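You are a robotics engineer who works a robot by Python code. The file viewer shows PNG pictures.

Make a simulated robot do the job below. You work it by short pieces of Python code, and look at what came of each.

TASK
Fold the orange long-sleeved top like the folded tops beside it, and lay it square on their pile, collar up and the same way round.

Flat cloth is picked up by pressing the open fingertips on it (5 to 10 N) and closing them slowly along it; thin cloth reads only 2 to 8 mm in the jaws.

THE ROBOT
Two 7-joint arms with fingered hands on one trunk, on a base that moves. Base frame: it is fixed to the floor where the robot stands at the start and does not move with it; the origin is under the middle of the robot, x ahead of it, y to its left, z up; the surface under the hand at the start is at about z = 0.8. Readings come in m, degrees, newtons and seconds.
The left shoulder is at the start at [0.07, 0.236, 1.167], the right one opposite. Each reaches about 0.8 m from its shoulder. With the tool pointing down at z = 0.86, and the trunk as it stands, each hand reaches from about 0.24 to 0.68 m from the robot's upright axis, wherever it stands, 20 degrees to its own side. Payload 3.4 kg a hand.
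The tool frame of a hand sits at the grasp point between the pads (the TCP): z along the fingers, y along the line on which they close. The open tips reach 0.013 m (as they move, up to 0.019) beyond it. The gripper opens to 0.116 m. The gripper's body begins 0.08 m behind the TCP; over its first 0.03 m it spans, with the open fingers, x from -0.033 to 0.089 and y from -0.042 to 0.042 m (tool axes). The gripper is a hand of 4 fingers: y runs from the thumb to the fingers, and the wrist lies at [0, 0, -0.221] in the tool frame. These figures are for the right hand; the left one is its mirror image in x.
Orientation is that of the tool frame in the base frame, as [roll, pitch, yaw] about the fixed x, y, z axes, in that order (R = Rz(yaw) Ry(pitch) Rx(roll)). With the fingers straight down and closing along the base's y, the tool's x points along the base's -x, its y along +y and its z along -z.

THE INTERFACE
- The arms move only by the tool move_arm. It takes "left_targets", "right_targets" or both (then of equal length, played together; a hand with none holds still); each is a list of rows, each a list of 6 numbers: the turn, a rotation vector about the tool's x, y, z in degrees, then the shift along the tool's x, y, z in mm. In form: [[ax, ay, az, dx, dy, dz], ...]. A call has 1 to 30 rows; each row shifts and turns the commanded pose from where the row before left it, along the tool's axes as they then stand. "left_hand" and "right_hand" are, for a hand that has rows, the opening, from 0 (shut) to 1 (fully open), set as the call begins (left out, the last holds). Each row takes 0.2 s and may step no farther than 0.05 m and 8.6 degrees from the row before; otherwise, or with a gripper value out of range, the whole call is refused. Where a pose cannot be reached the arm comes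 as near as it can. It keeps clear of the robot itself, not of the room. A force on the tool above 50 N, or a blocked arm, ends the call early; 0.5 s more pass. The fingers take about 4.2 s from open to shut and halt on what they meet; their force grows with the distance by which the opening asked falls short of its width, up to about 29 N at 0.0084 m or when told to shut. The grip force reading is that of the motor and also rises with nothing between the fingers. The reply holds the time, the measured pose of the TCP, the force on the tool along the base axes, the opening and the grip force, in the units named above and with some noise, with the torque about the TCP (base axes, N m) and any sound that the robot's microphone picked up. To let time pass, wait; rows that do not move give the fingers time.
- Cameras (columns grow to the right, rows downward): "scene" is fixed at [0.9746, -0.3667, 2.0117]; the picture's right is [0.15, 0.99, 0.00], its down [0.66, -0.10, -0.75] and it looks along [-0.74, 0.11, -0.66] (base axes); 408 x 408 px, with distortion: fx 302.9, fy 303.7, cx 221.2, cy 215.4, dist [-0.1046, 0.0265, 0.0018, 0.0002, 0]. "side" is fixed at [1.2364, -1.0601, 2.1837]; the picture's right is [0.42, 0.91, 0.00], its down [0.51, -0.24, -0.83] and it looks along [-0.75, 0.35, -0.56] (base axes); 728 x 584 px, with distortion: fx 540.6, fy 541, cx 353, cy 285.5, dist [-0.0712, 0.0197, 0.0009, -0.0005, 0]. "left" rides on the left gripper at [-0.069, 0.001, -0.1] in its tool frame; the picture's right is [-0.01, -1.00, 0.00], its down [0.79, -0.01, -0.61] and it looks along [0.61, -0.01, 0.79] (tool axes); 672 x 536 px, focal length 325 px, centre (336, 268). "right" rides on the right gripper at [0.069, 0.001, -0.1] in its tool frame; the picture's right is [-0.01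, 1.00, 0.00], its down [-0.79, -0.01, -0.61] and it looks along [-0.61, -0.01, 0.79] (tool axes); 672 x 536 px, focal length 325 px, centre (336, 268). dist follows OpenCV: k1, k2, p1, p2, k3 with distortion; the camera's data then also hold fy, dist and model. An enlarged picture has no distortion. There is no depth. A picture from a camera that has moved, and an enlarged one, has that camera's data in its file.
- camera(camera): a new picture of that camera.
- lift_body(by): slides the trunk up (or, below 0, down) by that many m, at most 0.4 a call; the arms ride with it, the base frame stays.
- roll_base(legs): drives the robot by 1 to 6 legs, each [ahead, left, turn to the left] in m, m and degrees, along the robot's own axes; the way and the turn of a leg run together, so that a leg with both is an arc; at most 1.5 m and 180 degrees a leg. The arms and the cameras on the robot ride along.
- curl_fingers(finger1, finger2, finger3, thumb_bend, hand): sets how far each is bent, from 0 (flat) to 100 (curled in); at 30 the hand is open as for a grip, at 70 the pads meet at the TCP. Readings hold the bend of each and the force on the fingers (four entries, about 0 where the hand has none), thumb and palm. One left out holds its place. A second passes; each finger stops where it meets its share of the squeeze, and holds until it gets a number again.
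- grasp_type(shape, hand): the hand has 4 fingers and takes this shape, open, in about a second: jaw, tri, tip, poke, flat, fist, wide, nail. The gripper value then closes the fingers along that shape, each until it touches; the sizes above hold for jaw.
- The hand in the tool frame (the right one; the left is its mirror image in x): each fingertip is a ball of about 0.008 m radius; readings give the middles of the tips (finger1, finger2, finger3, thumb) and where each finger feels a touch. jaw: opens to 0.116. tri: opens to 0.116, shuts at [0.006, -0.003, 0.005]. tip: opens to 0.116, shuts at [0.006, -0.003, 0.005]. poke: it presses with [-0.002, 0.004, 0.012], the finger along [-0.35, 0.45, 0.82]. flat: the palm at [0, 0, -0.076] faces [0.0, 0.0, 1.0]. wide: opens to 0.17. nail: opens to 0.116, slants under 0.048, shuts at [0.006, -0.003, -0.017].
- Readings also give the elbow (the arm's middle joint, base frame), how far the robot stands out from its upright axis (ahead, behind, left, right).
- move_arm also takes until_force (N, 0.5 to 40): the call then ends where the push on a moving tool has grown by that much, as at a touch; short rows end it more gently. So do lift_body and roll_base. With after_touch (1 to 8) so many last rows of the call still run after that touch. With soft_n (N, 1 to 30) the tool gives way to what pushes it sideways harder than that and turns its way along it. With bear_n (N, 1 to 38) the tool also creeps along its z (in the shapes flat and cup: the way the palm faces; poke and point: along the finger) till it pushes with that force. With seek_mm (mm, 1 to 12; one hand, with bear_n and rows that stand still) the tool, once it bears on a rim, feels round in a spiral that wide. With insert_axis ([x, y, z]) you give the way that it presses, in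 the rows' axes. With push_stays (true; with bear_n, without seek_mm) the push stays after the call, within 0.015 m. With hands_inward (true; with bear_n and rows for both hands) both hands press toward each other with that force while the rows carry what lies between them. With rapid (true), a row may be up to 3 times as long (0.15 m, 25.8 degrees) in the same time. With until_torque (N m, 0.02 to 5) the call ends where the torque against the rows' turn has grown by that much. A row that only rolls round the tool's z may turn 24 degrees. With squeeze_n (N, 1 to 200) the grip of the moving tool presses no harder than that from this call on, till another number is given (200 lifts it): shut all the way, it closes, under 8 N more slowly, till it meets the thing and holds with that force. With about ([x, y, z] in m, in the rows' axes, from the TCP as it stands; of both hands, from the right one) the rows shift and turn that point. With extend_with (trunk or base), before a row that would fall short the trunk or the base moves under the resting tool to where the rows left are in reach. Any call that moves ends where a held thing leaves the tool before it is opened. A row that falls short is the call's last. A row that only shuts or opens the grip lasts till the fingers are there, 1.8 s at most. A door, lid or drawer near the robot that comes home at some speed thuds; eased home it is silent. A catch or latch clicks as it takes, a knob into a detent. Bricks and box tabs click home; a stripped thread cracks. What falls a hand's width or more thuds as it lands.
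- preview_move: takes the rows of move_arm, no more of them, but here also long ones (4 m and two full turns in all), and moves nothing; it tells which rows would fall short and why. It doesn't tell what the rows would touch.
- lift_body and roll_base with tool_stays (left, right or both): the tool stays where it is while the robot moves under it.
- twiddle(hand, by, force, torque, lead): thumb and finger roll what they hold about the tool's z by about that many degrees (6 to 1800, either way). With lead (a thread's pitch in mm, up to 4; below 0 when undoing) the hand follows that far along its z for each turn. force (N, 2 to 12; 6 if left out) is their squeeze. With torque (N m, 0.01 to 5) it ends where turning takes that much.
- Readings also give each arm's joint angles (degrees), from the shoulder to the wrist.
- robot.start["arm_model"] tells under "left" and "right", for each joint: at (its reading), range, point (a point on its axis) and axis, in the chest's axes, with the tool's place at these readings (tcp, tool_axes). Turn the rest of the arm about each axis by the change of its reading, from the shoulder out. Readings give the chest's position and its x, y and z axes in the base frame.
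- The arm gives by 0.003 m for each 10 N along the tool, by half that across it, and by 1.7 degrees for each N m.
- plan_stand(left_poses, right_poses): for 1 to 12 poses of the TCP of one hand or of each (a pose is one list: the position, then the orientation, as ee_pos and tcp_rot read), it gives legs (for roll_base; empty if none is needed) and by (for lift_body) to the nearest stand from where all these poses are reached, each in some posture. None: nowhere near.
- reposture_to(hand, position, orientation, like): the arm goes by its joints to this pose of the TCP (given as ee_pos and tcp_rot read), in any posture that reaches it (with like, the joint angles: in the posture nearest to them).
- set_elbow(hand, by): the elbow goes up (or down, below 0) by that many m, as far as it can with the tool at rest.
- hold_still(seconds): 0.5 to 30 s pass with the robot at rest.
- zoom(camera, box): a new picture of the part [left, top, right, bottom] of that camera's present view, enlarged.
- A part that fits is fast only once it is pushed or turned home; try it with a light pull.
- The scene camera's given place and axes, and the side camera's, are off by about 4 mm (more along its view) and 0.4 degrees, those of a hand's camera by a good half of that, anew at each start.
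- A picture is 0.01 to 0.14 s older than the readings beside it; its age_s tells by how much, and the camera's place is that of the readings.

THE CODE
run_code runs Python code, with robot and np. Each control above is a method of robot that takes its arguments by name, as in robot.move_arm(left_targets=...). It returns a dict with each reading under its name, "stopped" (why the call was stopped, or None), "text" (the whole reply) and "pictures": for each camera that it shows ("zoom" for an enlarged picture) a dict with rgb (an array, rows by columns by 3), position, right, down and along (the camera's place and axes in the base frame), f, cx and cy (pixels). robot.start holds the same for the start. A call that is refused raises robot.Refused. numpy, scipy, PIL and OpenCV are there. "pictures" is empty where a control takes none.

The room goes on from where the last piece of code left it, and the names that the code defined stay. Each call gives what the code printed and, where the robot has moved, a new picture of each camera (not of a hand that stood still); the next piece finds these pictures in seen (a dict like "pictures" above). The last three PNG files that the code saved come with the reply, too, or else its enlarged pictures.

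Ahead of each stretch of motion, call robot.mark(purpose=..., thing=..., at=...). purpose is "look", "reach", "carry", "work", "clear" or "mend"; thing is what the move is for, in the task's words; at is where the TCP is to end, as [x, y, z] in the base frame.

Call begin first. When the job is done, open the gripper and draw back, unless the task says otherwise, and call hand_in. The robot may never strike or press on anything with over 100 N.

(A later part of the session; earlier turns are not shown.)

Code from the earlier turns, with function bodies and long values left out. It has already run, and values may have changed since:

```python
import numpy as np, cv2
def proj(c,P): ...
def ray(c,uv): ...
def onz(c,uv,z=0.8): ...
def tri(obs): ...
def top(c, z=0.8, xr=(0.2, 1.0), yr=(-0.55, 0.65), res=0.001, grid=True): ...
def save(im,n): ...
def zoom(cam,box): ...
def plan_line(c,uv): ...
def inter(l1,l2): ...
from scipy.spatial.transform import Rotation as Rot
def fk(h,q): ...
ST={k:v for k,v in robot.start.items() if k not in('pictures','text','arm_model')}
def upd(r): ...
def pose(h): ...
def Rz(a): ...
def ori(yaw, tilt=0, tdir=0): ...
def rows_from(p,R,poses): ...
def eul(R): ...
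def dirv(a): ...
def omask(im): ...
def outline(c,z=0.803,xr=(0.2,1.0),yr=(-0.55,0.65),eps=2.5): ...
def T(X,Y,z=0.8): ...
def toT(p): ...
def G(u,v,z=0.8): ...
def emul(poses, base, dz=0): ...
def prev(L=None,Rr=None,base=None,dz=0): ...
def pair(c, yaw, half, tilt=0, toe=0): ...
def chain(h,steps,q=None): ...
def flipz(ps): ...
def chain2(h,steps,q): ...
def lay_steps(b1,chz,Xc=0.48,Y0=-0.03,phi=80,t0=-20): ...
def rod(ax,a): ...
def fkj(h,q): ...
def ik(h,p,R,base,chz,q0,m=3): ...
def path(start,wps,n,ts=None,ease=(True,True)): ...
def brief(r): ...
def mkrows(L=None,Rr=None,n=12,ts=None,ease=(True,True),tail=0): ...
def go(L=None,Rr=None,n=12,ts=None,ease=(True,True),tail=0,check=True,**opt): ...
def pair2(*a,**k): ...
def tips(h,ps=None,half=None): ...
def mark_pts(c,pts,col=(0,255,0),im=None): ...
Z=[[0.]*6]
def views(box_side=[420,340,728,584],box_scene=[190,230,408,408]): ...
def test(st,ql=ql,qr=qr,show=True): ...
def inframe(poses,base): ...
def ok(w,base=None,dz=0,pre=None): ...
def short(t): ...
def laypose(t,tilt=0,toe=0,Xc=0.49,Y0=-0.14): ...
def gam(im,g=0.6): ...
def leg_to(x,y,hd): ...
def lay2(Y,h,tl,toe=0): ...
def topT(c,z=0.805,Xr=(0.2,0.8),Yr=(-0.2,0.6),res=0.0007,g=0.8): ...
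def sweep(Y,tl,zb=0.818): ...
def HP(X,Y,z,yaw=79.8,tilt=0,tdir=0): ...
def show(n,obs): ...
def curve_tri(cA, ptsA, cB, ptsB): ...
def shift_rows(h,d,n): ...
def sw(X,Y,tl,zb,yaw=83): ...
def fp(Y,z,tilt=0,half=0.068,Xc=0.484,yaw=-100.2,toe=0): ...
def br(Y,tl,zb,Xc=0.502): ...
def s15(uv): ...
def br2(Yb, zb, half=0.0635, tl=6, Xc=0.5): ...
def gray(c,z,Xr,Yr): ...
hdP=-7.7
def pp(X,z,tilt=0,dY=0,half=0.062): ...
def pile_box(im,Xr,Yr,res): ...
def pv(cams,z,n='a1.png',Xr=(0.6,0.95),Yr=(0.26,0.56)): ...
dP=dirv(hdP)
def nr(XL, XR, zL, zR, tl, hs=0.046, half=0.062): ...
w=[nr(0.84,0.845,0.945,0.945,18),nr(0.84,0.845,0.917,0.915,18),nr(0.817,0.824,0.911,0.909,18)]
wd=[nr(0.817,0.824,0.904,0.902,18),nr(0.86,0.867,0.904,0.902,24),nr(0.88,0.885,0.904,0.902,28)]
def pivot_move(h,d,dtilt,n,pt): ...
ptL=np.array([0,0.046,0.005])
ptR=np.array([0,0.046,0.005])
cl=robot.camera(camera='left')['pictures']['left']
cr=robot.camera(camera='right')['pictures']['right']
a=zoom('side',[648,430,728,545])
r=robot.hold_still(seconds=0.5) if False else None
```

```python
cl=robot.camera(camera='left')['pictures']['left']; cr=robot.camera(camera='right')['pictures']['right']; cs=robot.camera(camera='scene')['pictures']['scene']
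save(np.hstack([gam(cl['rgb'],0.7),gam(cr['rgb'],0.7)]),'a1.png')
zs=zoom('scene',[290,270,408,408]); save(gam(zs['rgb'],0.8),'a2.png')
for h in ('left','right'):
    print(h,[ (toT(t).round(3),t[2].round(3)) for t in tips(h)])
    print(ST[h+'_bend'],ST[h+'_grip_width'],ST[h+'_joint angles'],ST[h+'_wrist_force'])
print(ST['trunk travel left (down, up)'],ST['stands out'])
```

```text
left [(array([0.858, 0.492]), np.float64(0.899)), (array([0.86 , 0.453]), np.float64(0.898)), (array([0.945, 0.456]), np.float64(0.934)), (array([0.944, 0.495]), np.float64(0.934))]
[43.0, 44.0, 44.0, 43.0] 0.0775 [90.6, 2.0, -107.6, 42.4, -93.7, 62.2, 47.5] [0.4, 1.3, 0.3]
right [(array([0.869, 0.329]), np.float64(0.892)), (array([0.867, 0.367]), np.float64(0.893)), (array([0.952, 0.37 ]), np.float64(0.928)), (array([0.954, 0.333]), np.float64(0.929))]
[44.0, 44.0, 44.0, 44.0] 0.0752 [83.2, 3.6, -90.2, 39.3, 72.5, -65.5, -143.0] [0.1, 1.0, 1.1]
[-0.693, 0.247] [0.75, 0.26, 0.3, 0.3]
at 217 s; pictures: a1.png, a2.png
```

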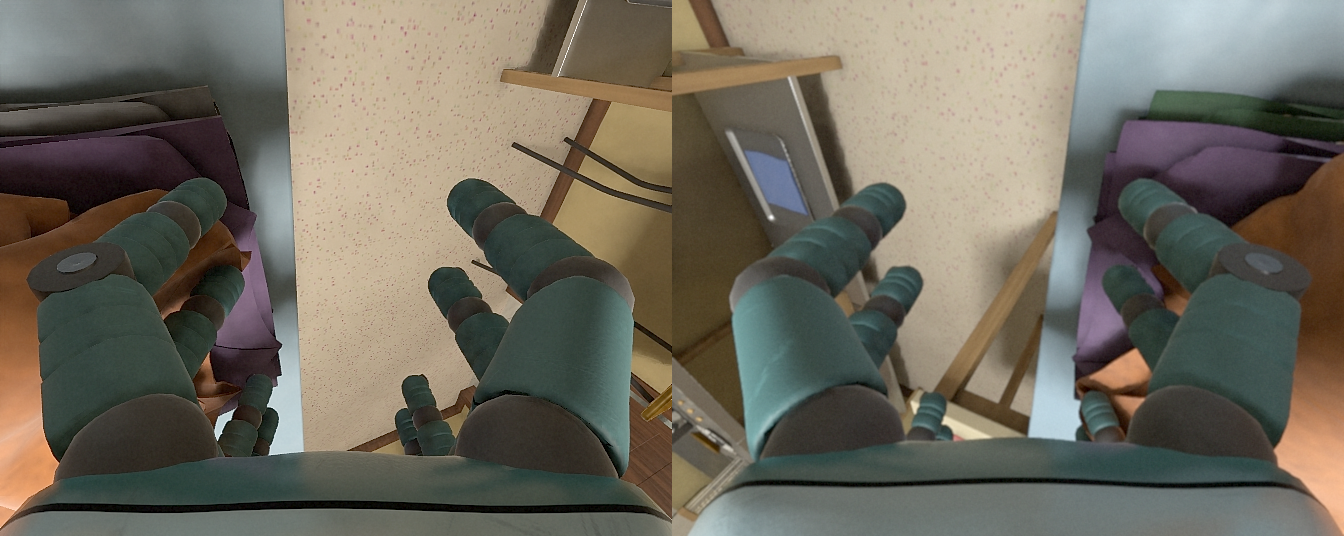

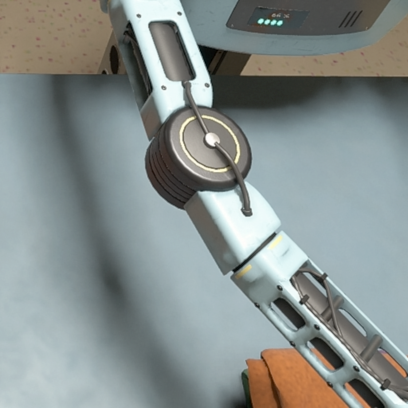

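```python
w=[nr(0.862,0.868,0.935,0.932,21),nr(0.835,0.835,0.965,0.965,16),nr(0.81,0.81,0.968,0.968,12)]
print(ok(w))
robot.mark(purpose='mend',thing='orange top: smooth the hump at its collar end',at=[float(v) for v in (w[-1][0][0]+w[-1][1][0])/2])
r=go([x[0] for x in w],[x[1] for x in w],n=10)
for h in ('left','right'):
    print(h,[ (toT(t).round(3),t[2].round(3)) for t in tips(h)])
```

```text
every row is in reach
t 220.4 stopped: None
l [0.9204, 0.3132, 0.9822] [-167.5, 0.0, -98.0] F [0.6, 0.9, 0.3] w 0.0775 gf 0.1 ff [0.1, 0.0, 0.1, 0.0, 0.1, 0.0] q [97.7, 6.6, -102.5, 51.3, -86.1, 77.1, 47.1]
r [0.9043, 0.19, 0.9824] [-167.9, 0.1, -97.7] F [0.7, 0.3, 0.4] w 0.0752 gf 0.1 ff [0.0, 0.0, 0.0, 0.1, 0.0, 0.1] q [89.1, 9.3, -84.4, 51.0, 78.2, -84.1, -140.8]
base [0.2845, 0.3764, -10.5] chest z 1.1855
left [(array([0.805, 0.489]), np.float64(0.968)), (array([0.807, 0.45 ]), np.float64(0.967)), (array([0.897, 0.453]), np.float64(0.987)), (array([0.896, 0.492]), np.float64(0.987))]
right [(array([0.813, 0.326]), np.float64(0.968)), (array([0.811, 0.364]), np.float64(0.969)), (array([0.901, 0.368]), np.float64(0.988)), (array([0.903, 0.33 ]), np.float64(0.988))]
at 220 s; pictures: scene, right, left, side
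```

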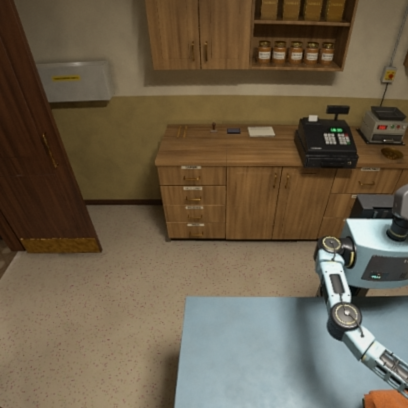

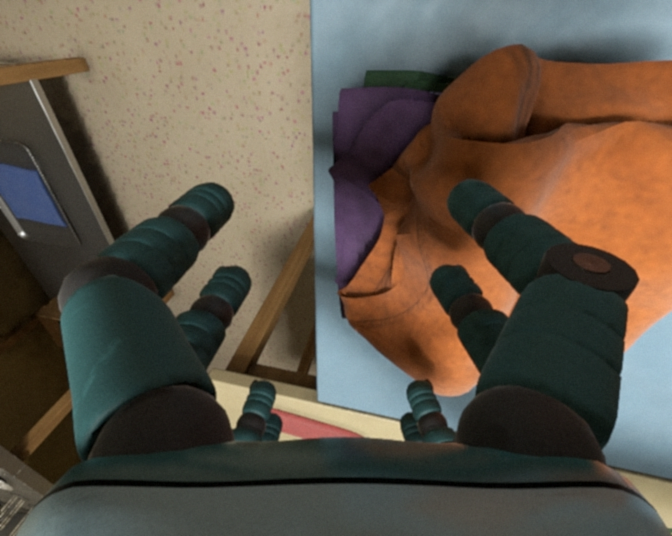

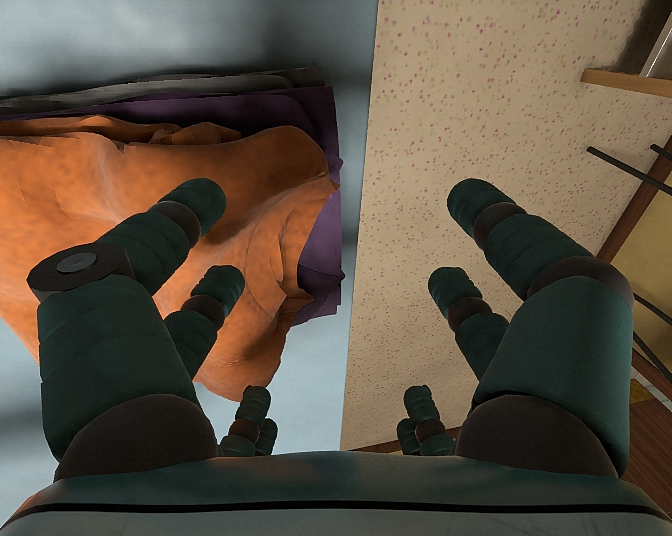

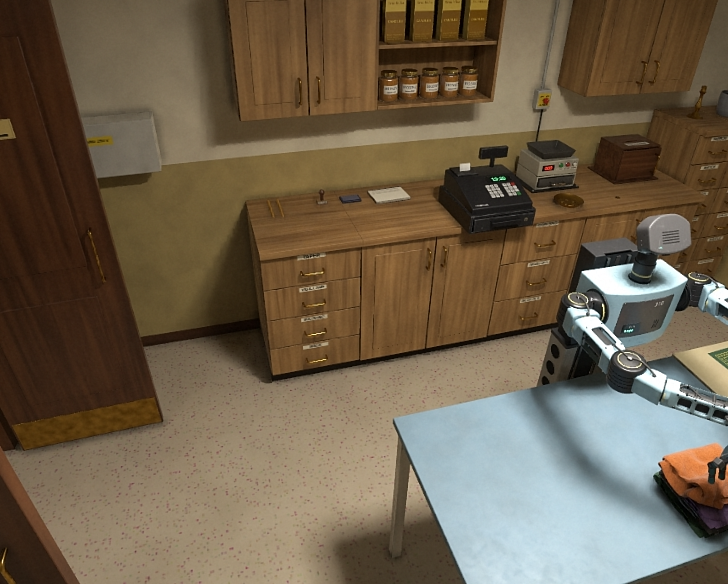

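```python
cl=seen['left']; cr=seen['right']
zl=zoom('left',[40,60,380,420]); zr=zoom('right',[300,30,660,410]); zs=zoom('side',[648,430,728,545])
save(np.hstack([gam(zl['rgb'],0.7)[:536],gam(zr['rgb'],0.7)[:536]]) if zl['rgb'].shape[0]==zr['rgb'].shape[0] else gam(zl['rgb'],0.7),'a2.png')
print(zl['rgb'].shape,zr['rgb'].shape,zs['rgb'].shape)
save(gam(zs['rgb'],0.8),'a3.png')
pv([cl,cr],0.895)
```

```text
(536, 672, 3) (536, 672, 3) (581, 728, 3)
at 220 s; pictures: a2.png, a3.png, a1.png
```

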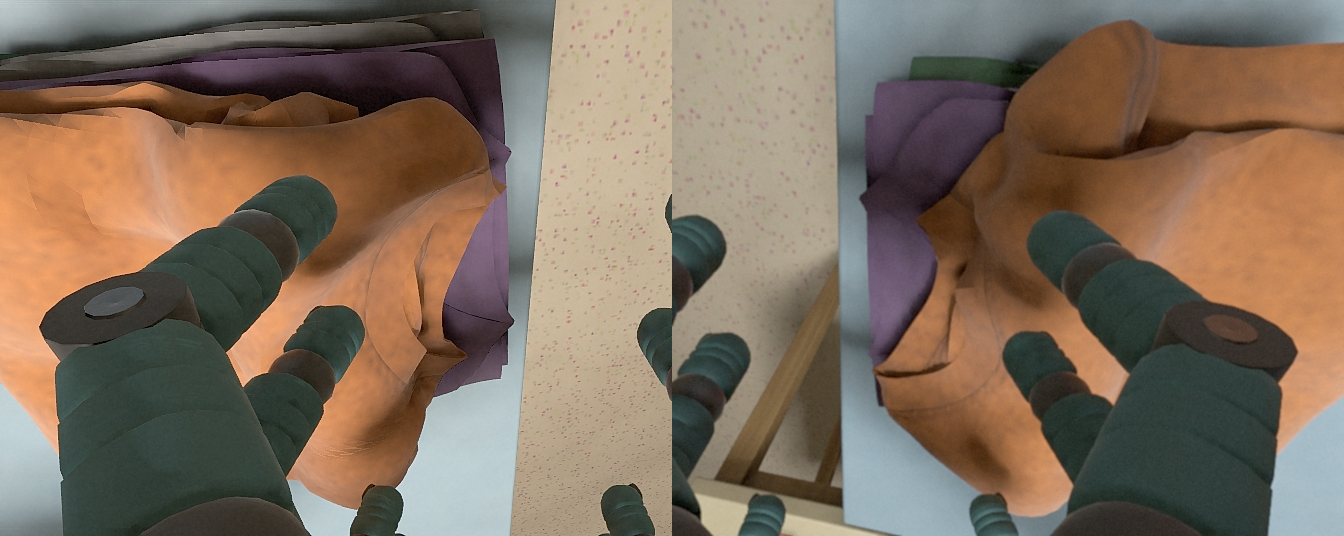

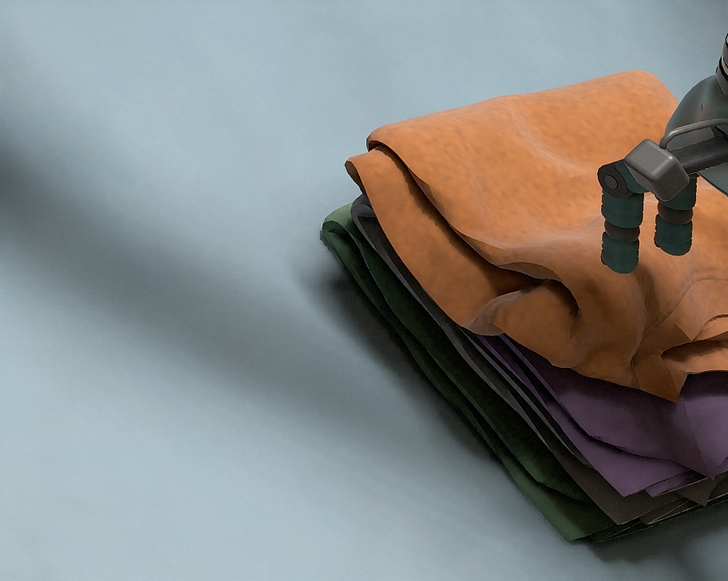

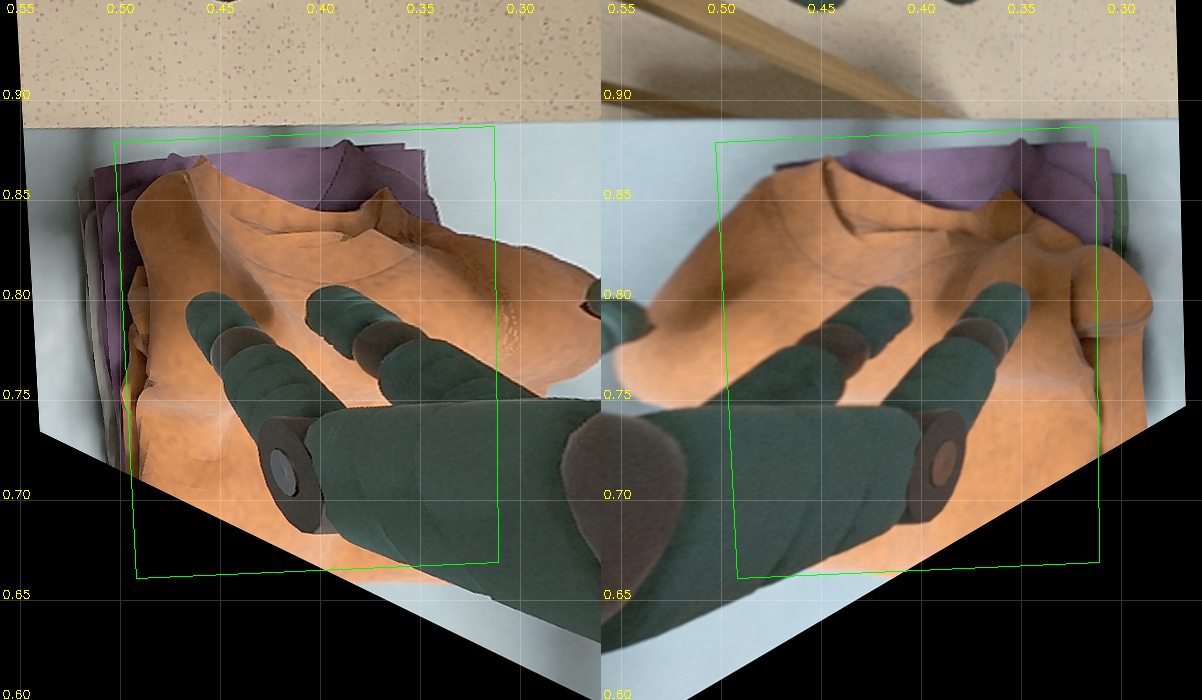

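```python
def zz(c,uv): return (c,uv)
show('collar L',[(zl,(505,187)),(zr,(876-672,372))])
show('collar R',[(zl,(466,356)),(zr,(919-672,217))])
show('collar R3',[(zl,(466,356)),(zr,(919-672,217)),(zs,(677,402))])
show('purple tip R',[(zl,(514,322)),(zr,(860-672,199))])
show('purple corner R',[(zl,(502,378)),(zr,(877-672,81))])
show('purple corner R zs',[(zs,(624,496)),(zr,(877-672,81))])
show('front collar',[(zl,(421,330)),(zr,(955-672,287))])
# tangent rays of hump on both sides
for nm,c,uv in (('R hump seen from left cam',zl,(365,505)),('L hump from right cam',zr,(1030-672,516))):
    for z_ in (0.92,0.93,0.94,0.95):
        P=onz(c,uv,z_); print(nm,z_,toT(P).round(3))
for z_ in (0.87,0.88,0.89,0.90):
    print(z_,'flange',toT(onz(zr,(1120-672,20),z_)).round(3),toT(onz(zs,(480,335),z_)).round(3),'| near',toT(onz(zr,(1340-672,43),z_)).round(3),toT(onz(zs,(346,165),z_)).round(3))
print(toT(zl['position']),zl['position'][2],toT(zr['position']),zr['position'][2])
```

```text
collar L [0.8729 0.4557] 0.8868 [0.0016 0.0016]
collar R [0.8567 0.3593] 0.8865 [0.001 0.001]
collar R3 [0.8583 0.3596] 0.8851 [0.0012 0.0025 0.003 ]
purple tip R [0.8886 0.3626] 0.8655 [0.0011 0.0011]
purple corner R [0.8842 0.3116] 0.8599 [0.002 0.002]
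purple corner R zs [0.8849 0.3138] 0.8522 [0.0017 0.0017]
front collar [0.8347 0.3874] 0.8946 [0.0006 0.0006]
R hump seen from left cam 0.92 [0.796 0.287]
R hump seen from left cam 0.93 [0.798 0.303]
R hump seen from left cam 0.94 [0.799 0.319]
R hump seen from left cam 0.95 [0.801 0.334]
L hump from right cam 0.92 [0.773 0.514]
L hump from right cam 0.93 [0.777 0.5  ]
L hump from right cam 0.94 [0.781 0.485]
L hump from right cam 0.95 [0.785 0.47 ]
0.87 flange [0.794 0.285] [0.792 0.299] | near [0.723 0.289] [0.675 0.308]
0.88 flange [0.796 0.285] [0.797 0.29 ] | near [0.729 0.288] [0.68  0.299]
0.89 flange [0.798 0.284] [0.801 0.282] | near [0.734 0.288] [0.686 0.291]
0.9 flange [0.8   0.284] [0.806 0.273] | near [0.74  0.287] [0.691 0.282]
[0.82545223 0.53868864] 1.0802 [0.8388721  0.27662331] 1.08
at 220 s; pictures: none, as the robot has not moved
```

```python
w=[nr(0.812,0.813,0.935,0.935,16),nr(0.816,0.816,0.886,0.886,18)]
print(ok(w))
robot.mark(purpose='mend',thing='orange top: press its shoulders to draw the hump out',at=[float(v) for v in (w[-1][0][0]+w[-1][1][0])/2])
r=go([x[0] for x in w],[x[1] for x in w],n=16,until_force=4)
for h in ('left','right'):
    print(h,[ (toT(t).round(3),t[2].round(3)) for t in tips(h)])
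zs=zoom('side',[648,430,728,545]); save(gam(zs['rgb'],0.8),'a3.png')
```

```text
every row is in reach
t 223.9 stopped: stopped in row 13 (left hand): the force on the tool changed by as much as was asked; the commanded pose now lies on the row's line, as far along as the tool got
l [0.9226, 0.313, 0.9264] [-163.3, 0.1, -97.7] F [0.7, 1.1, 2.6] w 0.0766 gf 0.2 ff [0.0, 0.0, 0.0, 0.0, 0.1, 0.0] q [93.6, 8.6, -106.0, 56.9, -92.1, 68.5, 53.2]
r [0.9079, 0.1907, 0.926] [-163.2, 0.0, -97.8] F [1.0, 0.7, 1.7] w 0.0756 gf 0.0 ff [0.1, 0.1, 0.0, 0.0, 0.0, 0.0] q [85.0, 12.2, -89.8, 57.1, 74.5, -74.3, -135.5]
base [0.2845, 0.3764, -10.5] chest z 1.1833
left [(array([0.81 , 0.489]), np.float64(0.908)), (array([0.811, 0.45 ]), np.float64(0.908)), (array([0.899, 0.454]), np.float64(0.934)), (array([0.898, 0.492]), np.float64(0.934))]
right [(array([0.818, 0.328]), np.float64(0.908)), (array([0.816, 0.366]), np.float64(0.908)), (array([0.904, 0.369]), np.float64(0.935)), (array([0.906, 0.332]), np.float64(0.936))]
at 224 s; pictures: scene, right, left, side, a3.png
```

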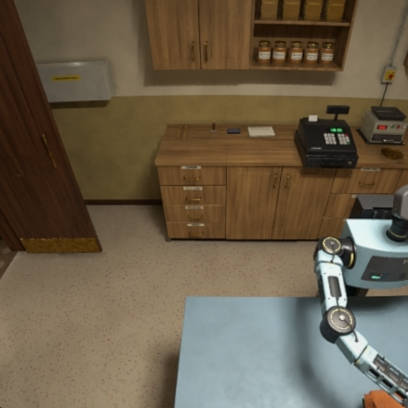

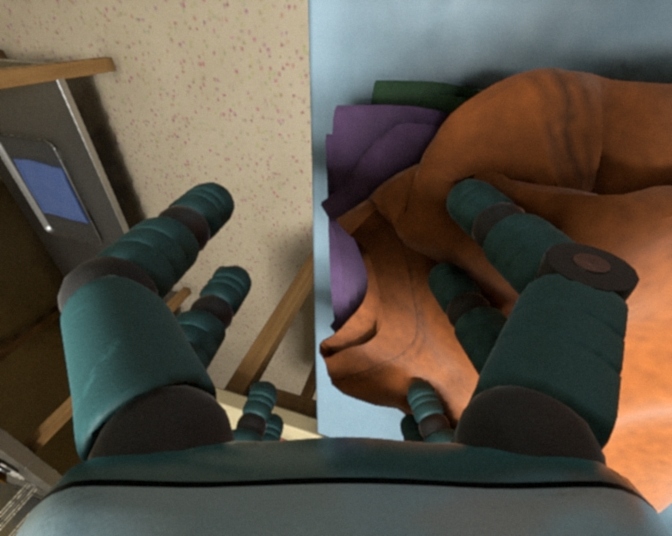

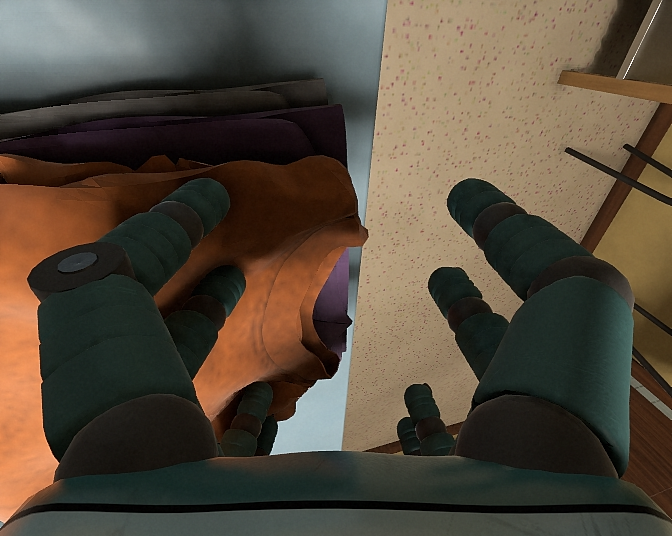

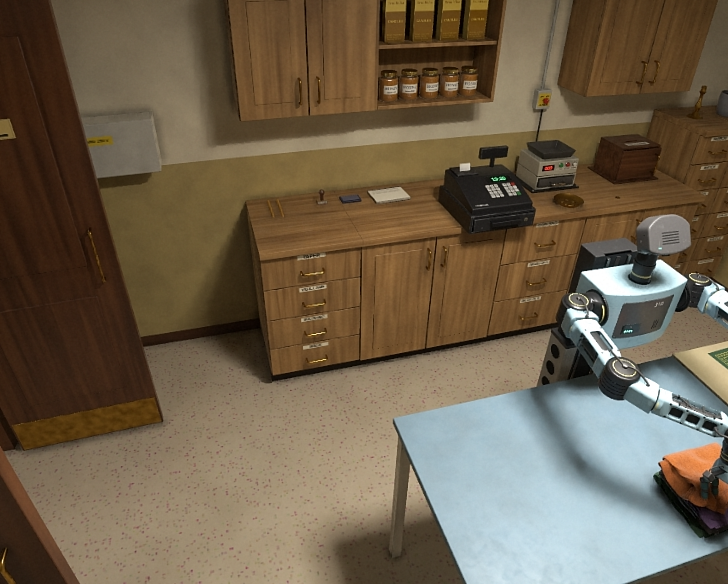

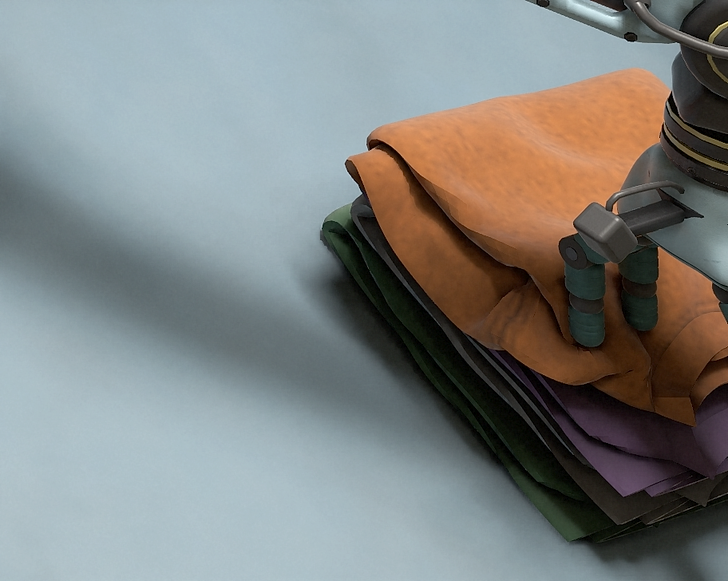

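```python
dl=dP*0.028+np.array([0,0,-0.003]); dr=dP*0.032+np.array([0,0,-0.004])
L=Z*4+pivot_move('left',dl,4,10,ptL); R_=Z*4+pivot_move('right',dr,4,10,ptR)
print(robot.preview_move(left_targets=L,right_targets=R_)['text'][:100])
robot.mark(purpose='mend',thing='orange top: draw the collar end out flat on the pile',at=[float(v) for v in (pose('left')[0]+pose('right')[0])/2+dP*0.03])
r=upd(robot.move_arm(left_targets=L,right_targets=R_,bear_n=4)); brief(r)
for h in ('left','right'):
    print(h,[ (toT(t).round(3),t[2].round(3)) for t in tips(h)])
zs=zoom('side',[648,430,728,545]); save(gam(zs['rgb'],0.8),'a3.png')
```

```text
every row is in reach
left fingertips at the last pose, as now bent (base frame): [[0.911, 0.334, 0.
t 227.6 stopped: None
l [0.9505, 0.3099, 0.923] [-159.0, -0.1, -97.7] F [-0.1, 1.4, 0.3] w 0.0775 gf 0.1 ff [0.0, 0.1, 0.0, 0.1, 0.1, 0.0] q [92.1, 5.9, -106.6, 50.6, -94.4, 64.5, 51.1]
r [0.9394, 0.186, 0.9224] [-158.7, 0.1, -97.4] F [-0.5, 1.1, 0.7] w 0.0752 gf 0.0 ff [0.0, 0.0, 0.0, 0.0, 0.0, 0.0] q [84.1, 8.2, -89.6, 48.6, 72.0, -69.0, -139.3]
base [0.2845, 0.3764, -10.5] chest z 1.1833
left [(array([0.838, 0.49 ]), np.float64(0.902)), (array([0.84 , 0.453]), np.float64(0.901)), (array([0.926, 0.456]), np.float64(0.934)), (array([0.925, 0.494]), np.float64(0.934))]
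right [(array([0.851, 0.328]), np.float64(0.901)), (array([0.849, 0.366]), np.float64(0.903)), (array([0.935, 0.37 ]), np.float64(0.935)), (array([0.937, 0.333]), np.float64(0.936))]
at 228 s; pictures: scene, right, left, side, a3.png
```

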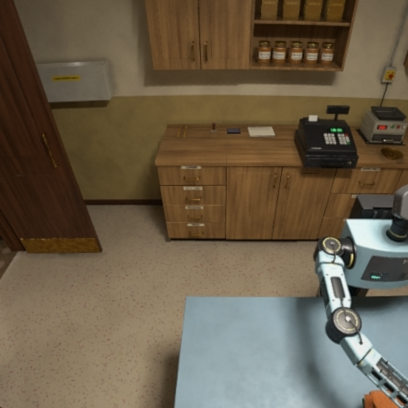

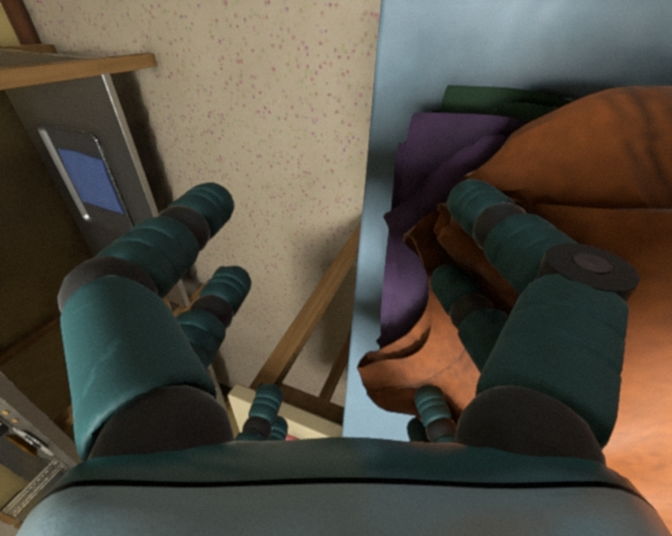

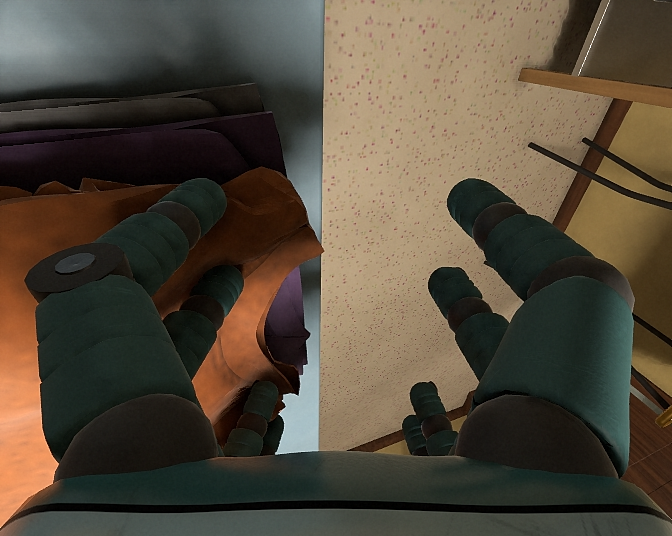

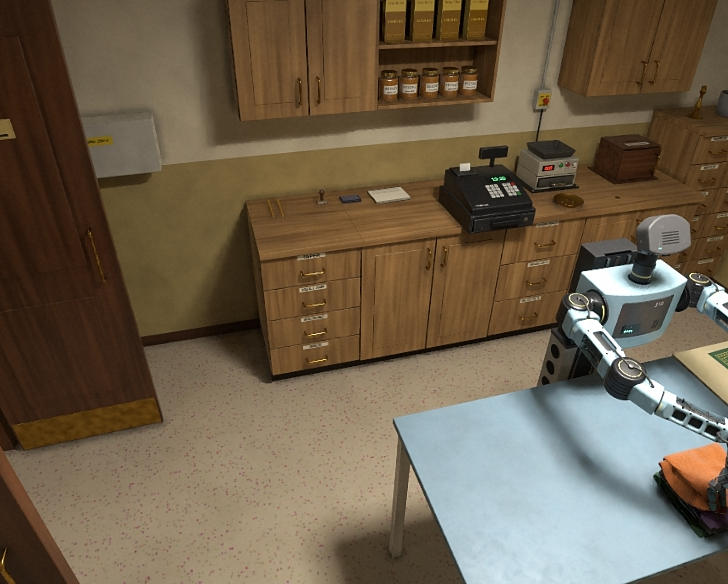

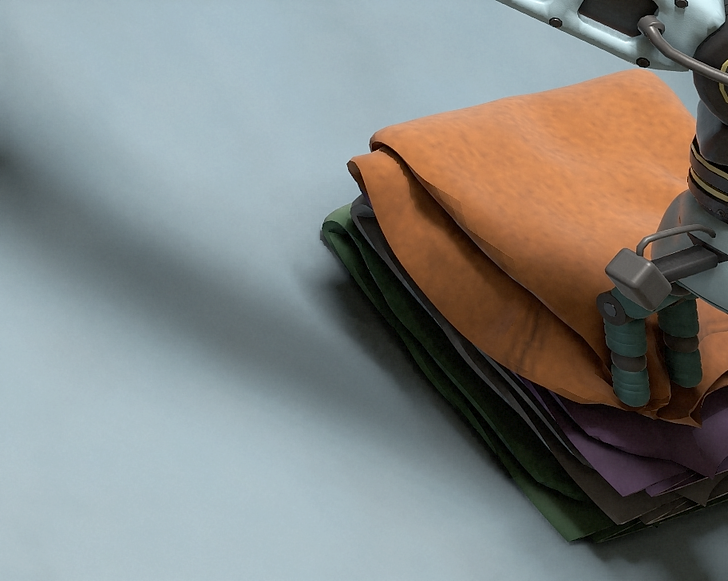

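```python
cl=seen['left']; cr=seen['right']
zl=zoom('left',[0,80,360,460]); zr=zoom('right',[330,60,672,440])
save(np.hstack([gam(zl['rgb'],0.6),gam(zr['rgb'],0.6)]),'a2.png')
zs2=zoom('side',[688,470,728,530]); save(gam(zs2['rgb'],0.7),'a3.png')
pv([cl,cr],0.892)
```

```text
at 228 s; pictures: a2.png, a3.png, a1.png
```

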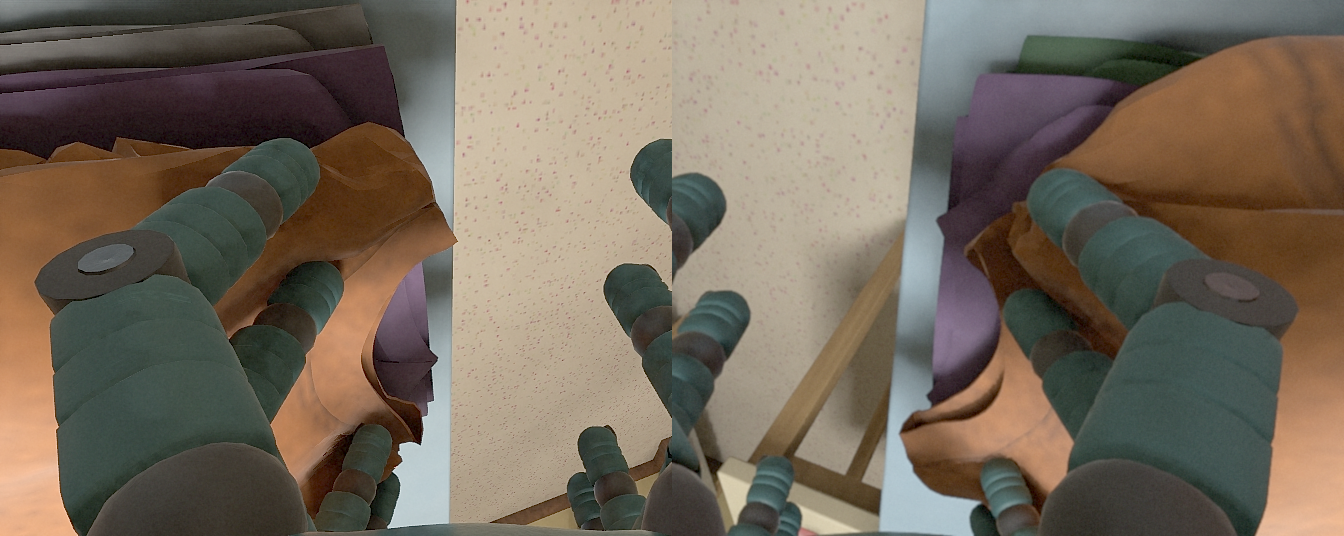

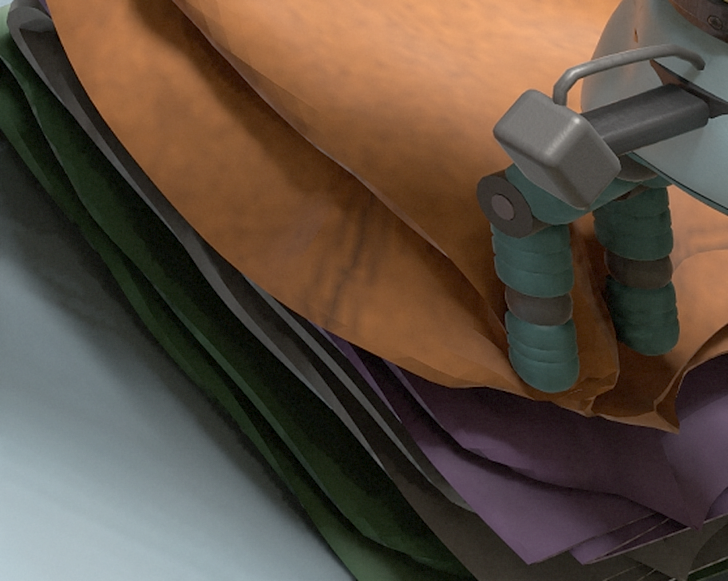

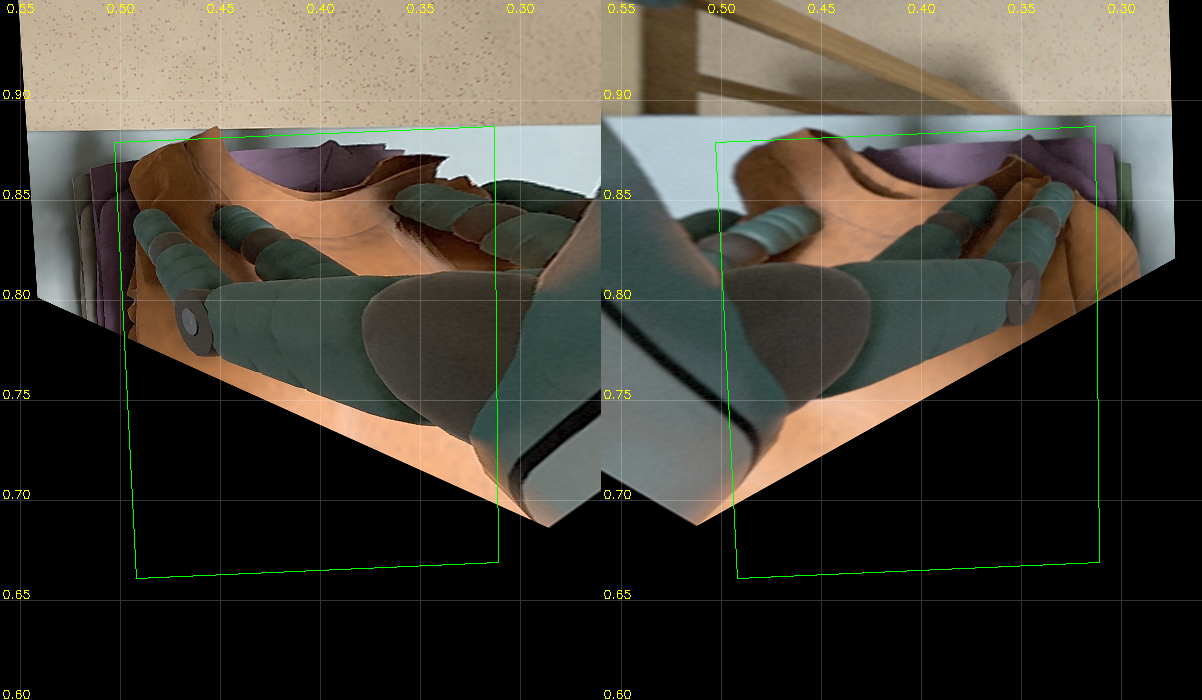

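```python
w=[nr(0.839,0.85,0.935,0.935,21),pp(0.85,0.985,10,-0.003,0.095),pp(0.765,0.975,0,-0.008,0.165)]
print(ok(w))
robot.mark(purpose='reach',thing='orange top: its two side edges, to square it on the pile',at=[float(v) for v in w[-1][1][0]])
r=go([x[0] for x in w],[x[1] for x in w],n=13)
for h in ('left','right'):
    print(h,[ (toT(t).round(3),t[2].round(3)) for t in tips(h)])
zs=zoom('side',[648,430,728,545]); save(gam(zs['rgb'],0.8),'a3.png')
```

```text
every row is in reach
t 230.7 stopped: None
l [0.8447, 0.4185, 0.9747] [-179.6, 0.0, -97.8] F [0.3, 0.2, 0.4] w 0.0772 gf 0.0 ff [0.0, 0.1, 0.0, 0.0, 0.0, 0.0] q [99.6, 31.2, -101.4, 81.3, -81.3, 84.6, 51.5]
r [0.8002, 0.093, 0.9756] [-179.8, -0.2, -97.8] F [0.4, 0.5, -0.2] w 0.0752 gf 0.1 ff [0.0, 0.1, 0.0, 0.0, 0.1, 0.0] q [87.4, 34.9, -83.3, 78.1, 86.4, -94.4, -139.5]
base [0.2845, 0.3764, -10.5] chest z 1.184
left [(array([0.711, 0.579]), np.float64(0.97)), (array([0.712, 0.541]), np.float64(0.97)), (array([0.804, 0.544]), np.float64(0.97)), (array([0.804, 0.583]), np.float64(0.969))]
right [(array([0.725, 0.212]), np.float64(0.971)), (array([0.724, 0.25 ]), np.float64(0.972)), (array([0.816, 0.254]), np.float64(0.971)), (array([0.818, 0.216]), np.float64(0.972))]
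at 231 s; pictures: scene, right, left, side, a3.png
```

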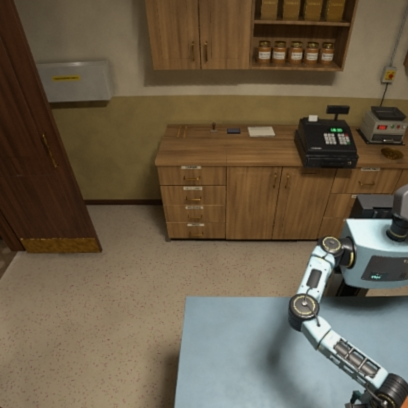

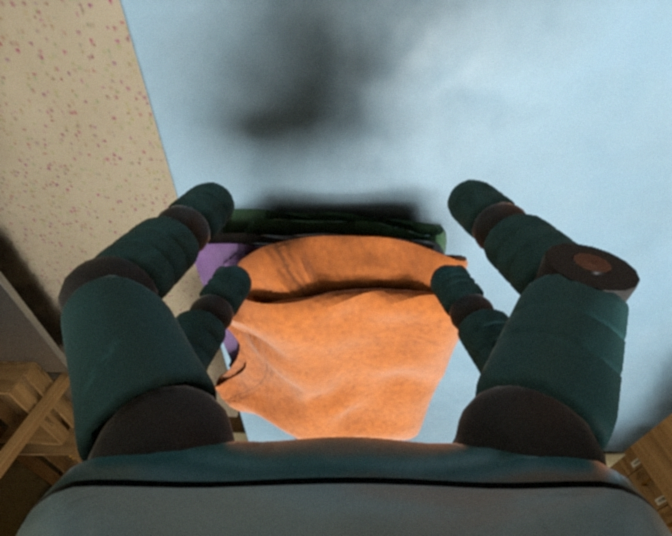

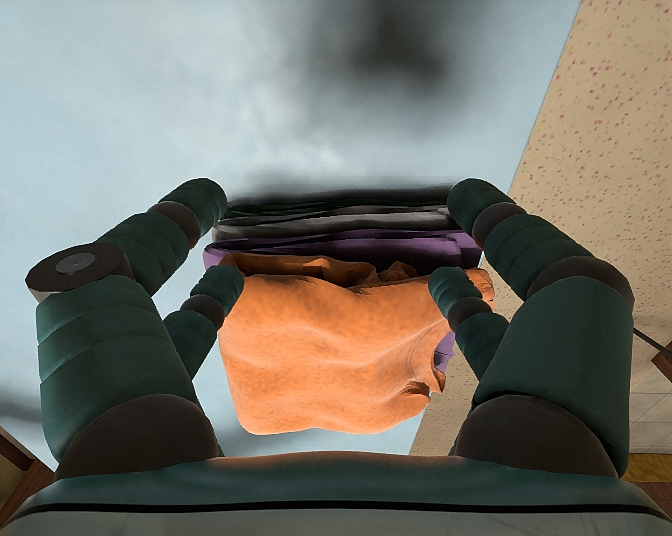

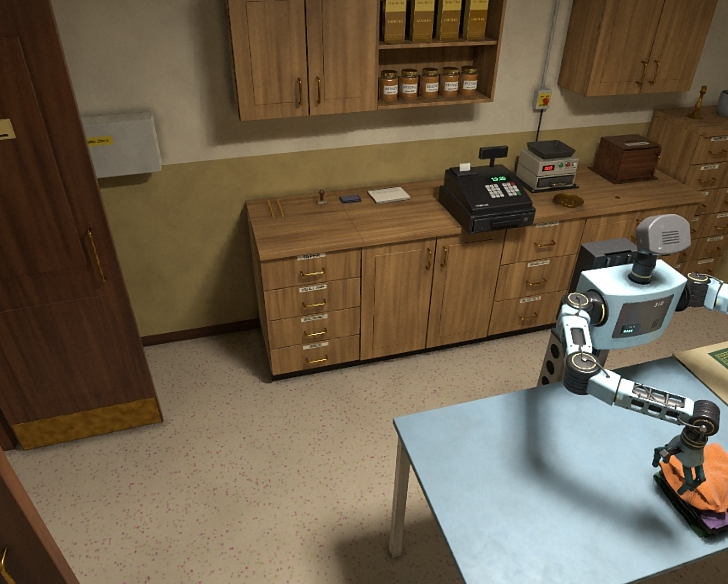

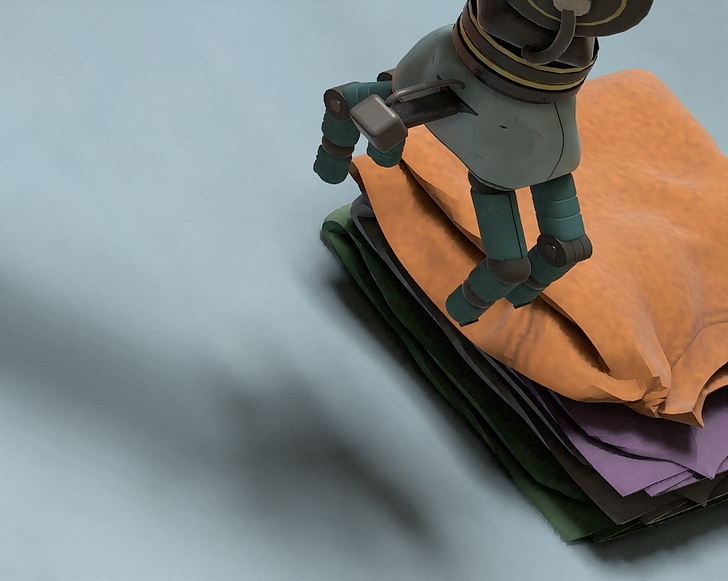

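```python
cl=seen['left']; cr=seen['right']
zl=zoom('left',[185,180,515,445]); zr=zoom('right',[175,190,495,445])
save(gam(zl['rgb'],0.75),'a2.png'); save(gam(zr['rgb'],0.75),'a3.png')
pv([cl,cr],0.90,Yr=(0.24,0.56))
print(toT(zl['position']),zl['position'][2],toT(zr['position']),zr['position'][2])
```

```text
[0.75305416 0.62990974] 1.075 [0.77411486 0.16387385] 1.0758
at 231 s; pictures: a2.png, a3.png, a1.png
```

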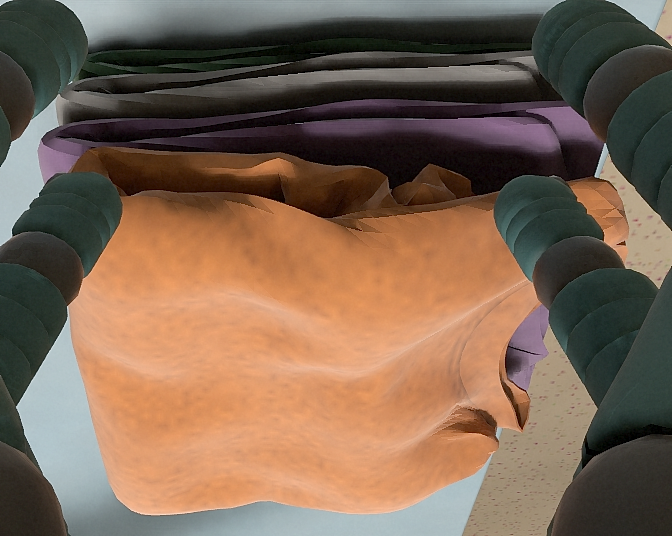

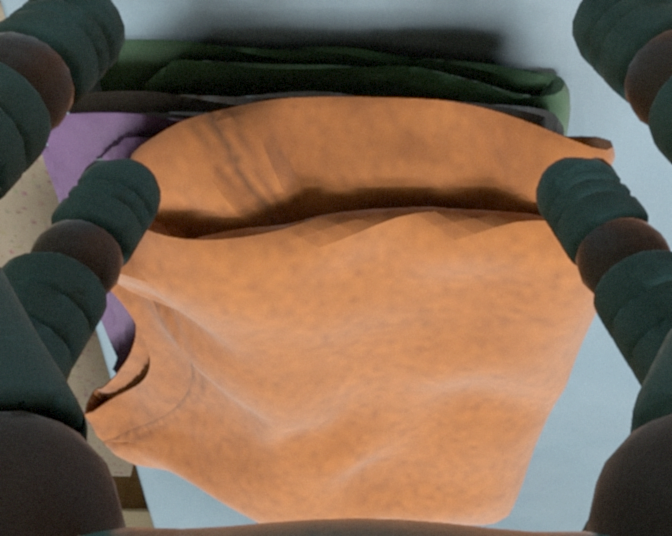

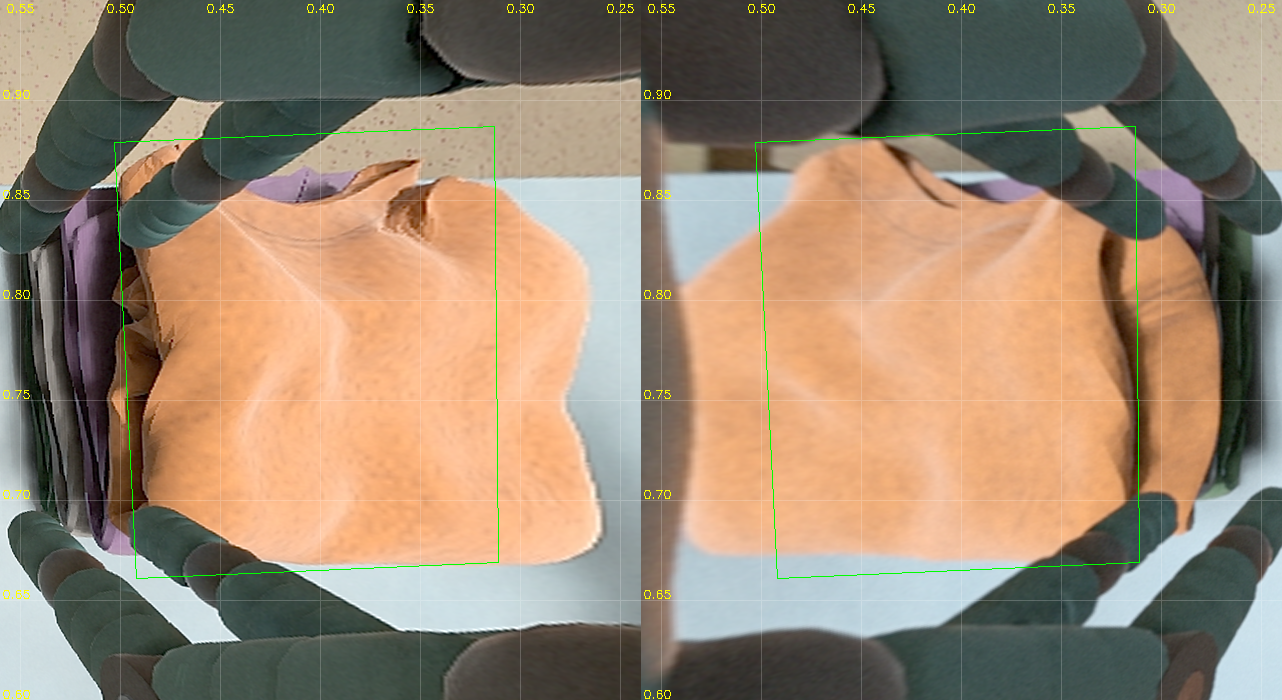

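```python
yw=hdP+90
Lw=[HP(0.748,0.545,0.93,yw),HP(0.746,0.531,0.899,yw)]
Rw=[HP(0.758,0.236,0.915,yw),HP(0.754,0.246,0.871,yw)]
robot.mark(purpose='reach',thing='orange top: its two side edges, to square it on the pile',at=[float(v) for v in Rw[-1][0]])
r=go(Lw,Rw,n=8)
for h in ('left','right'):
    print(h,[ (toT(t).round(3),t[2].round(3)) for t in tips(h)])
zs=zoom('side',[648,430,728,545]); save(gam(zs['rgb'],0.8),'a3.png')
```

```text
t 232.9 stopped: None
l [0.8276, 0.391, 0.8991] [179.8, 0.0, -97.3] F [0.5, 0.5, 0.7] w 0.0772 gf 0.0 ff [0.1, 0.0, 0.0, 0.0, 0.1, 0.0] q [92.4, 26.8, -104.2, 80.8, -85.7, 77.4, 56.3]
r [0.7854, 0.1088, 0.8708] [-179.9, -0.2, -97.8] F [-0.2, 0.3, 0.1] w 0.0752 gf 0.0 ff [0.0, 0.0, 0.0, 0.1, 0.0, 0.0] q [78.5, 34.7, -88.9, 80.6, 81.1, -83.1, -136.1]
base [0.2845, 0.3764, -10.5] chest z 1.1825
left [(array([0.699, 0.549]), np.float64(0.895)), (array([0.7  , 0.511]), np.float64(0.894)), (array([0.792, 0.514]), np.float64(0.893)), (array([0.792, 0.553]), np.float64(0.893))]
right [(array([0.708, 0.225]), np.float64(0.866)), (array([0.707, 0.263]), np.float64(0.867)), (array([0.799, 0.266]), np.float64(0.867)), (array([0.801, 0.229]), np.float64(0.867))]
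at 233 s; pictures: scene, right, left, side, a3.png
```

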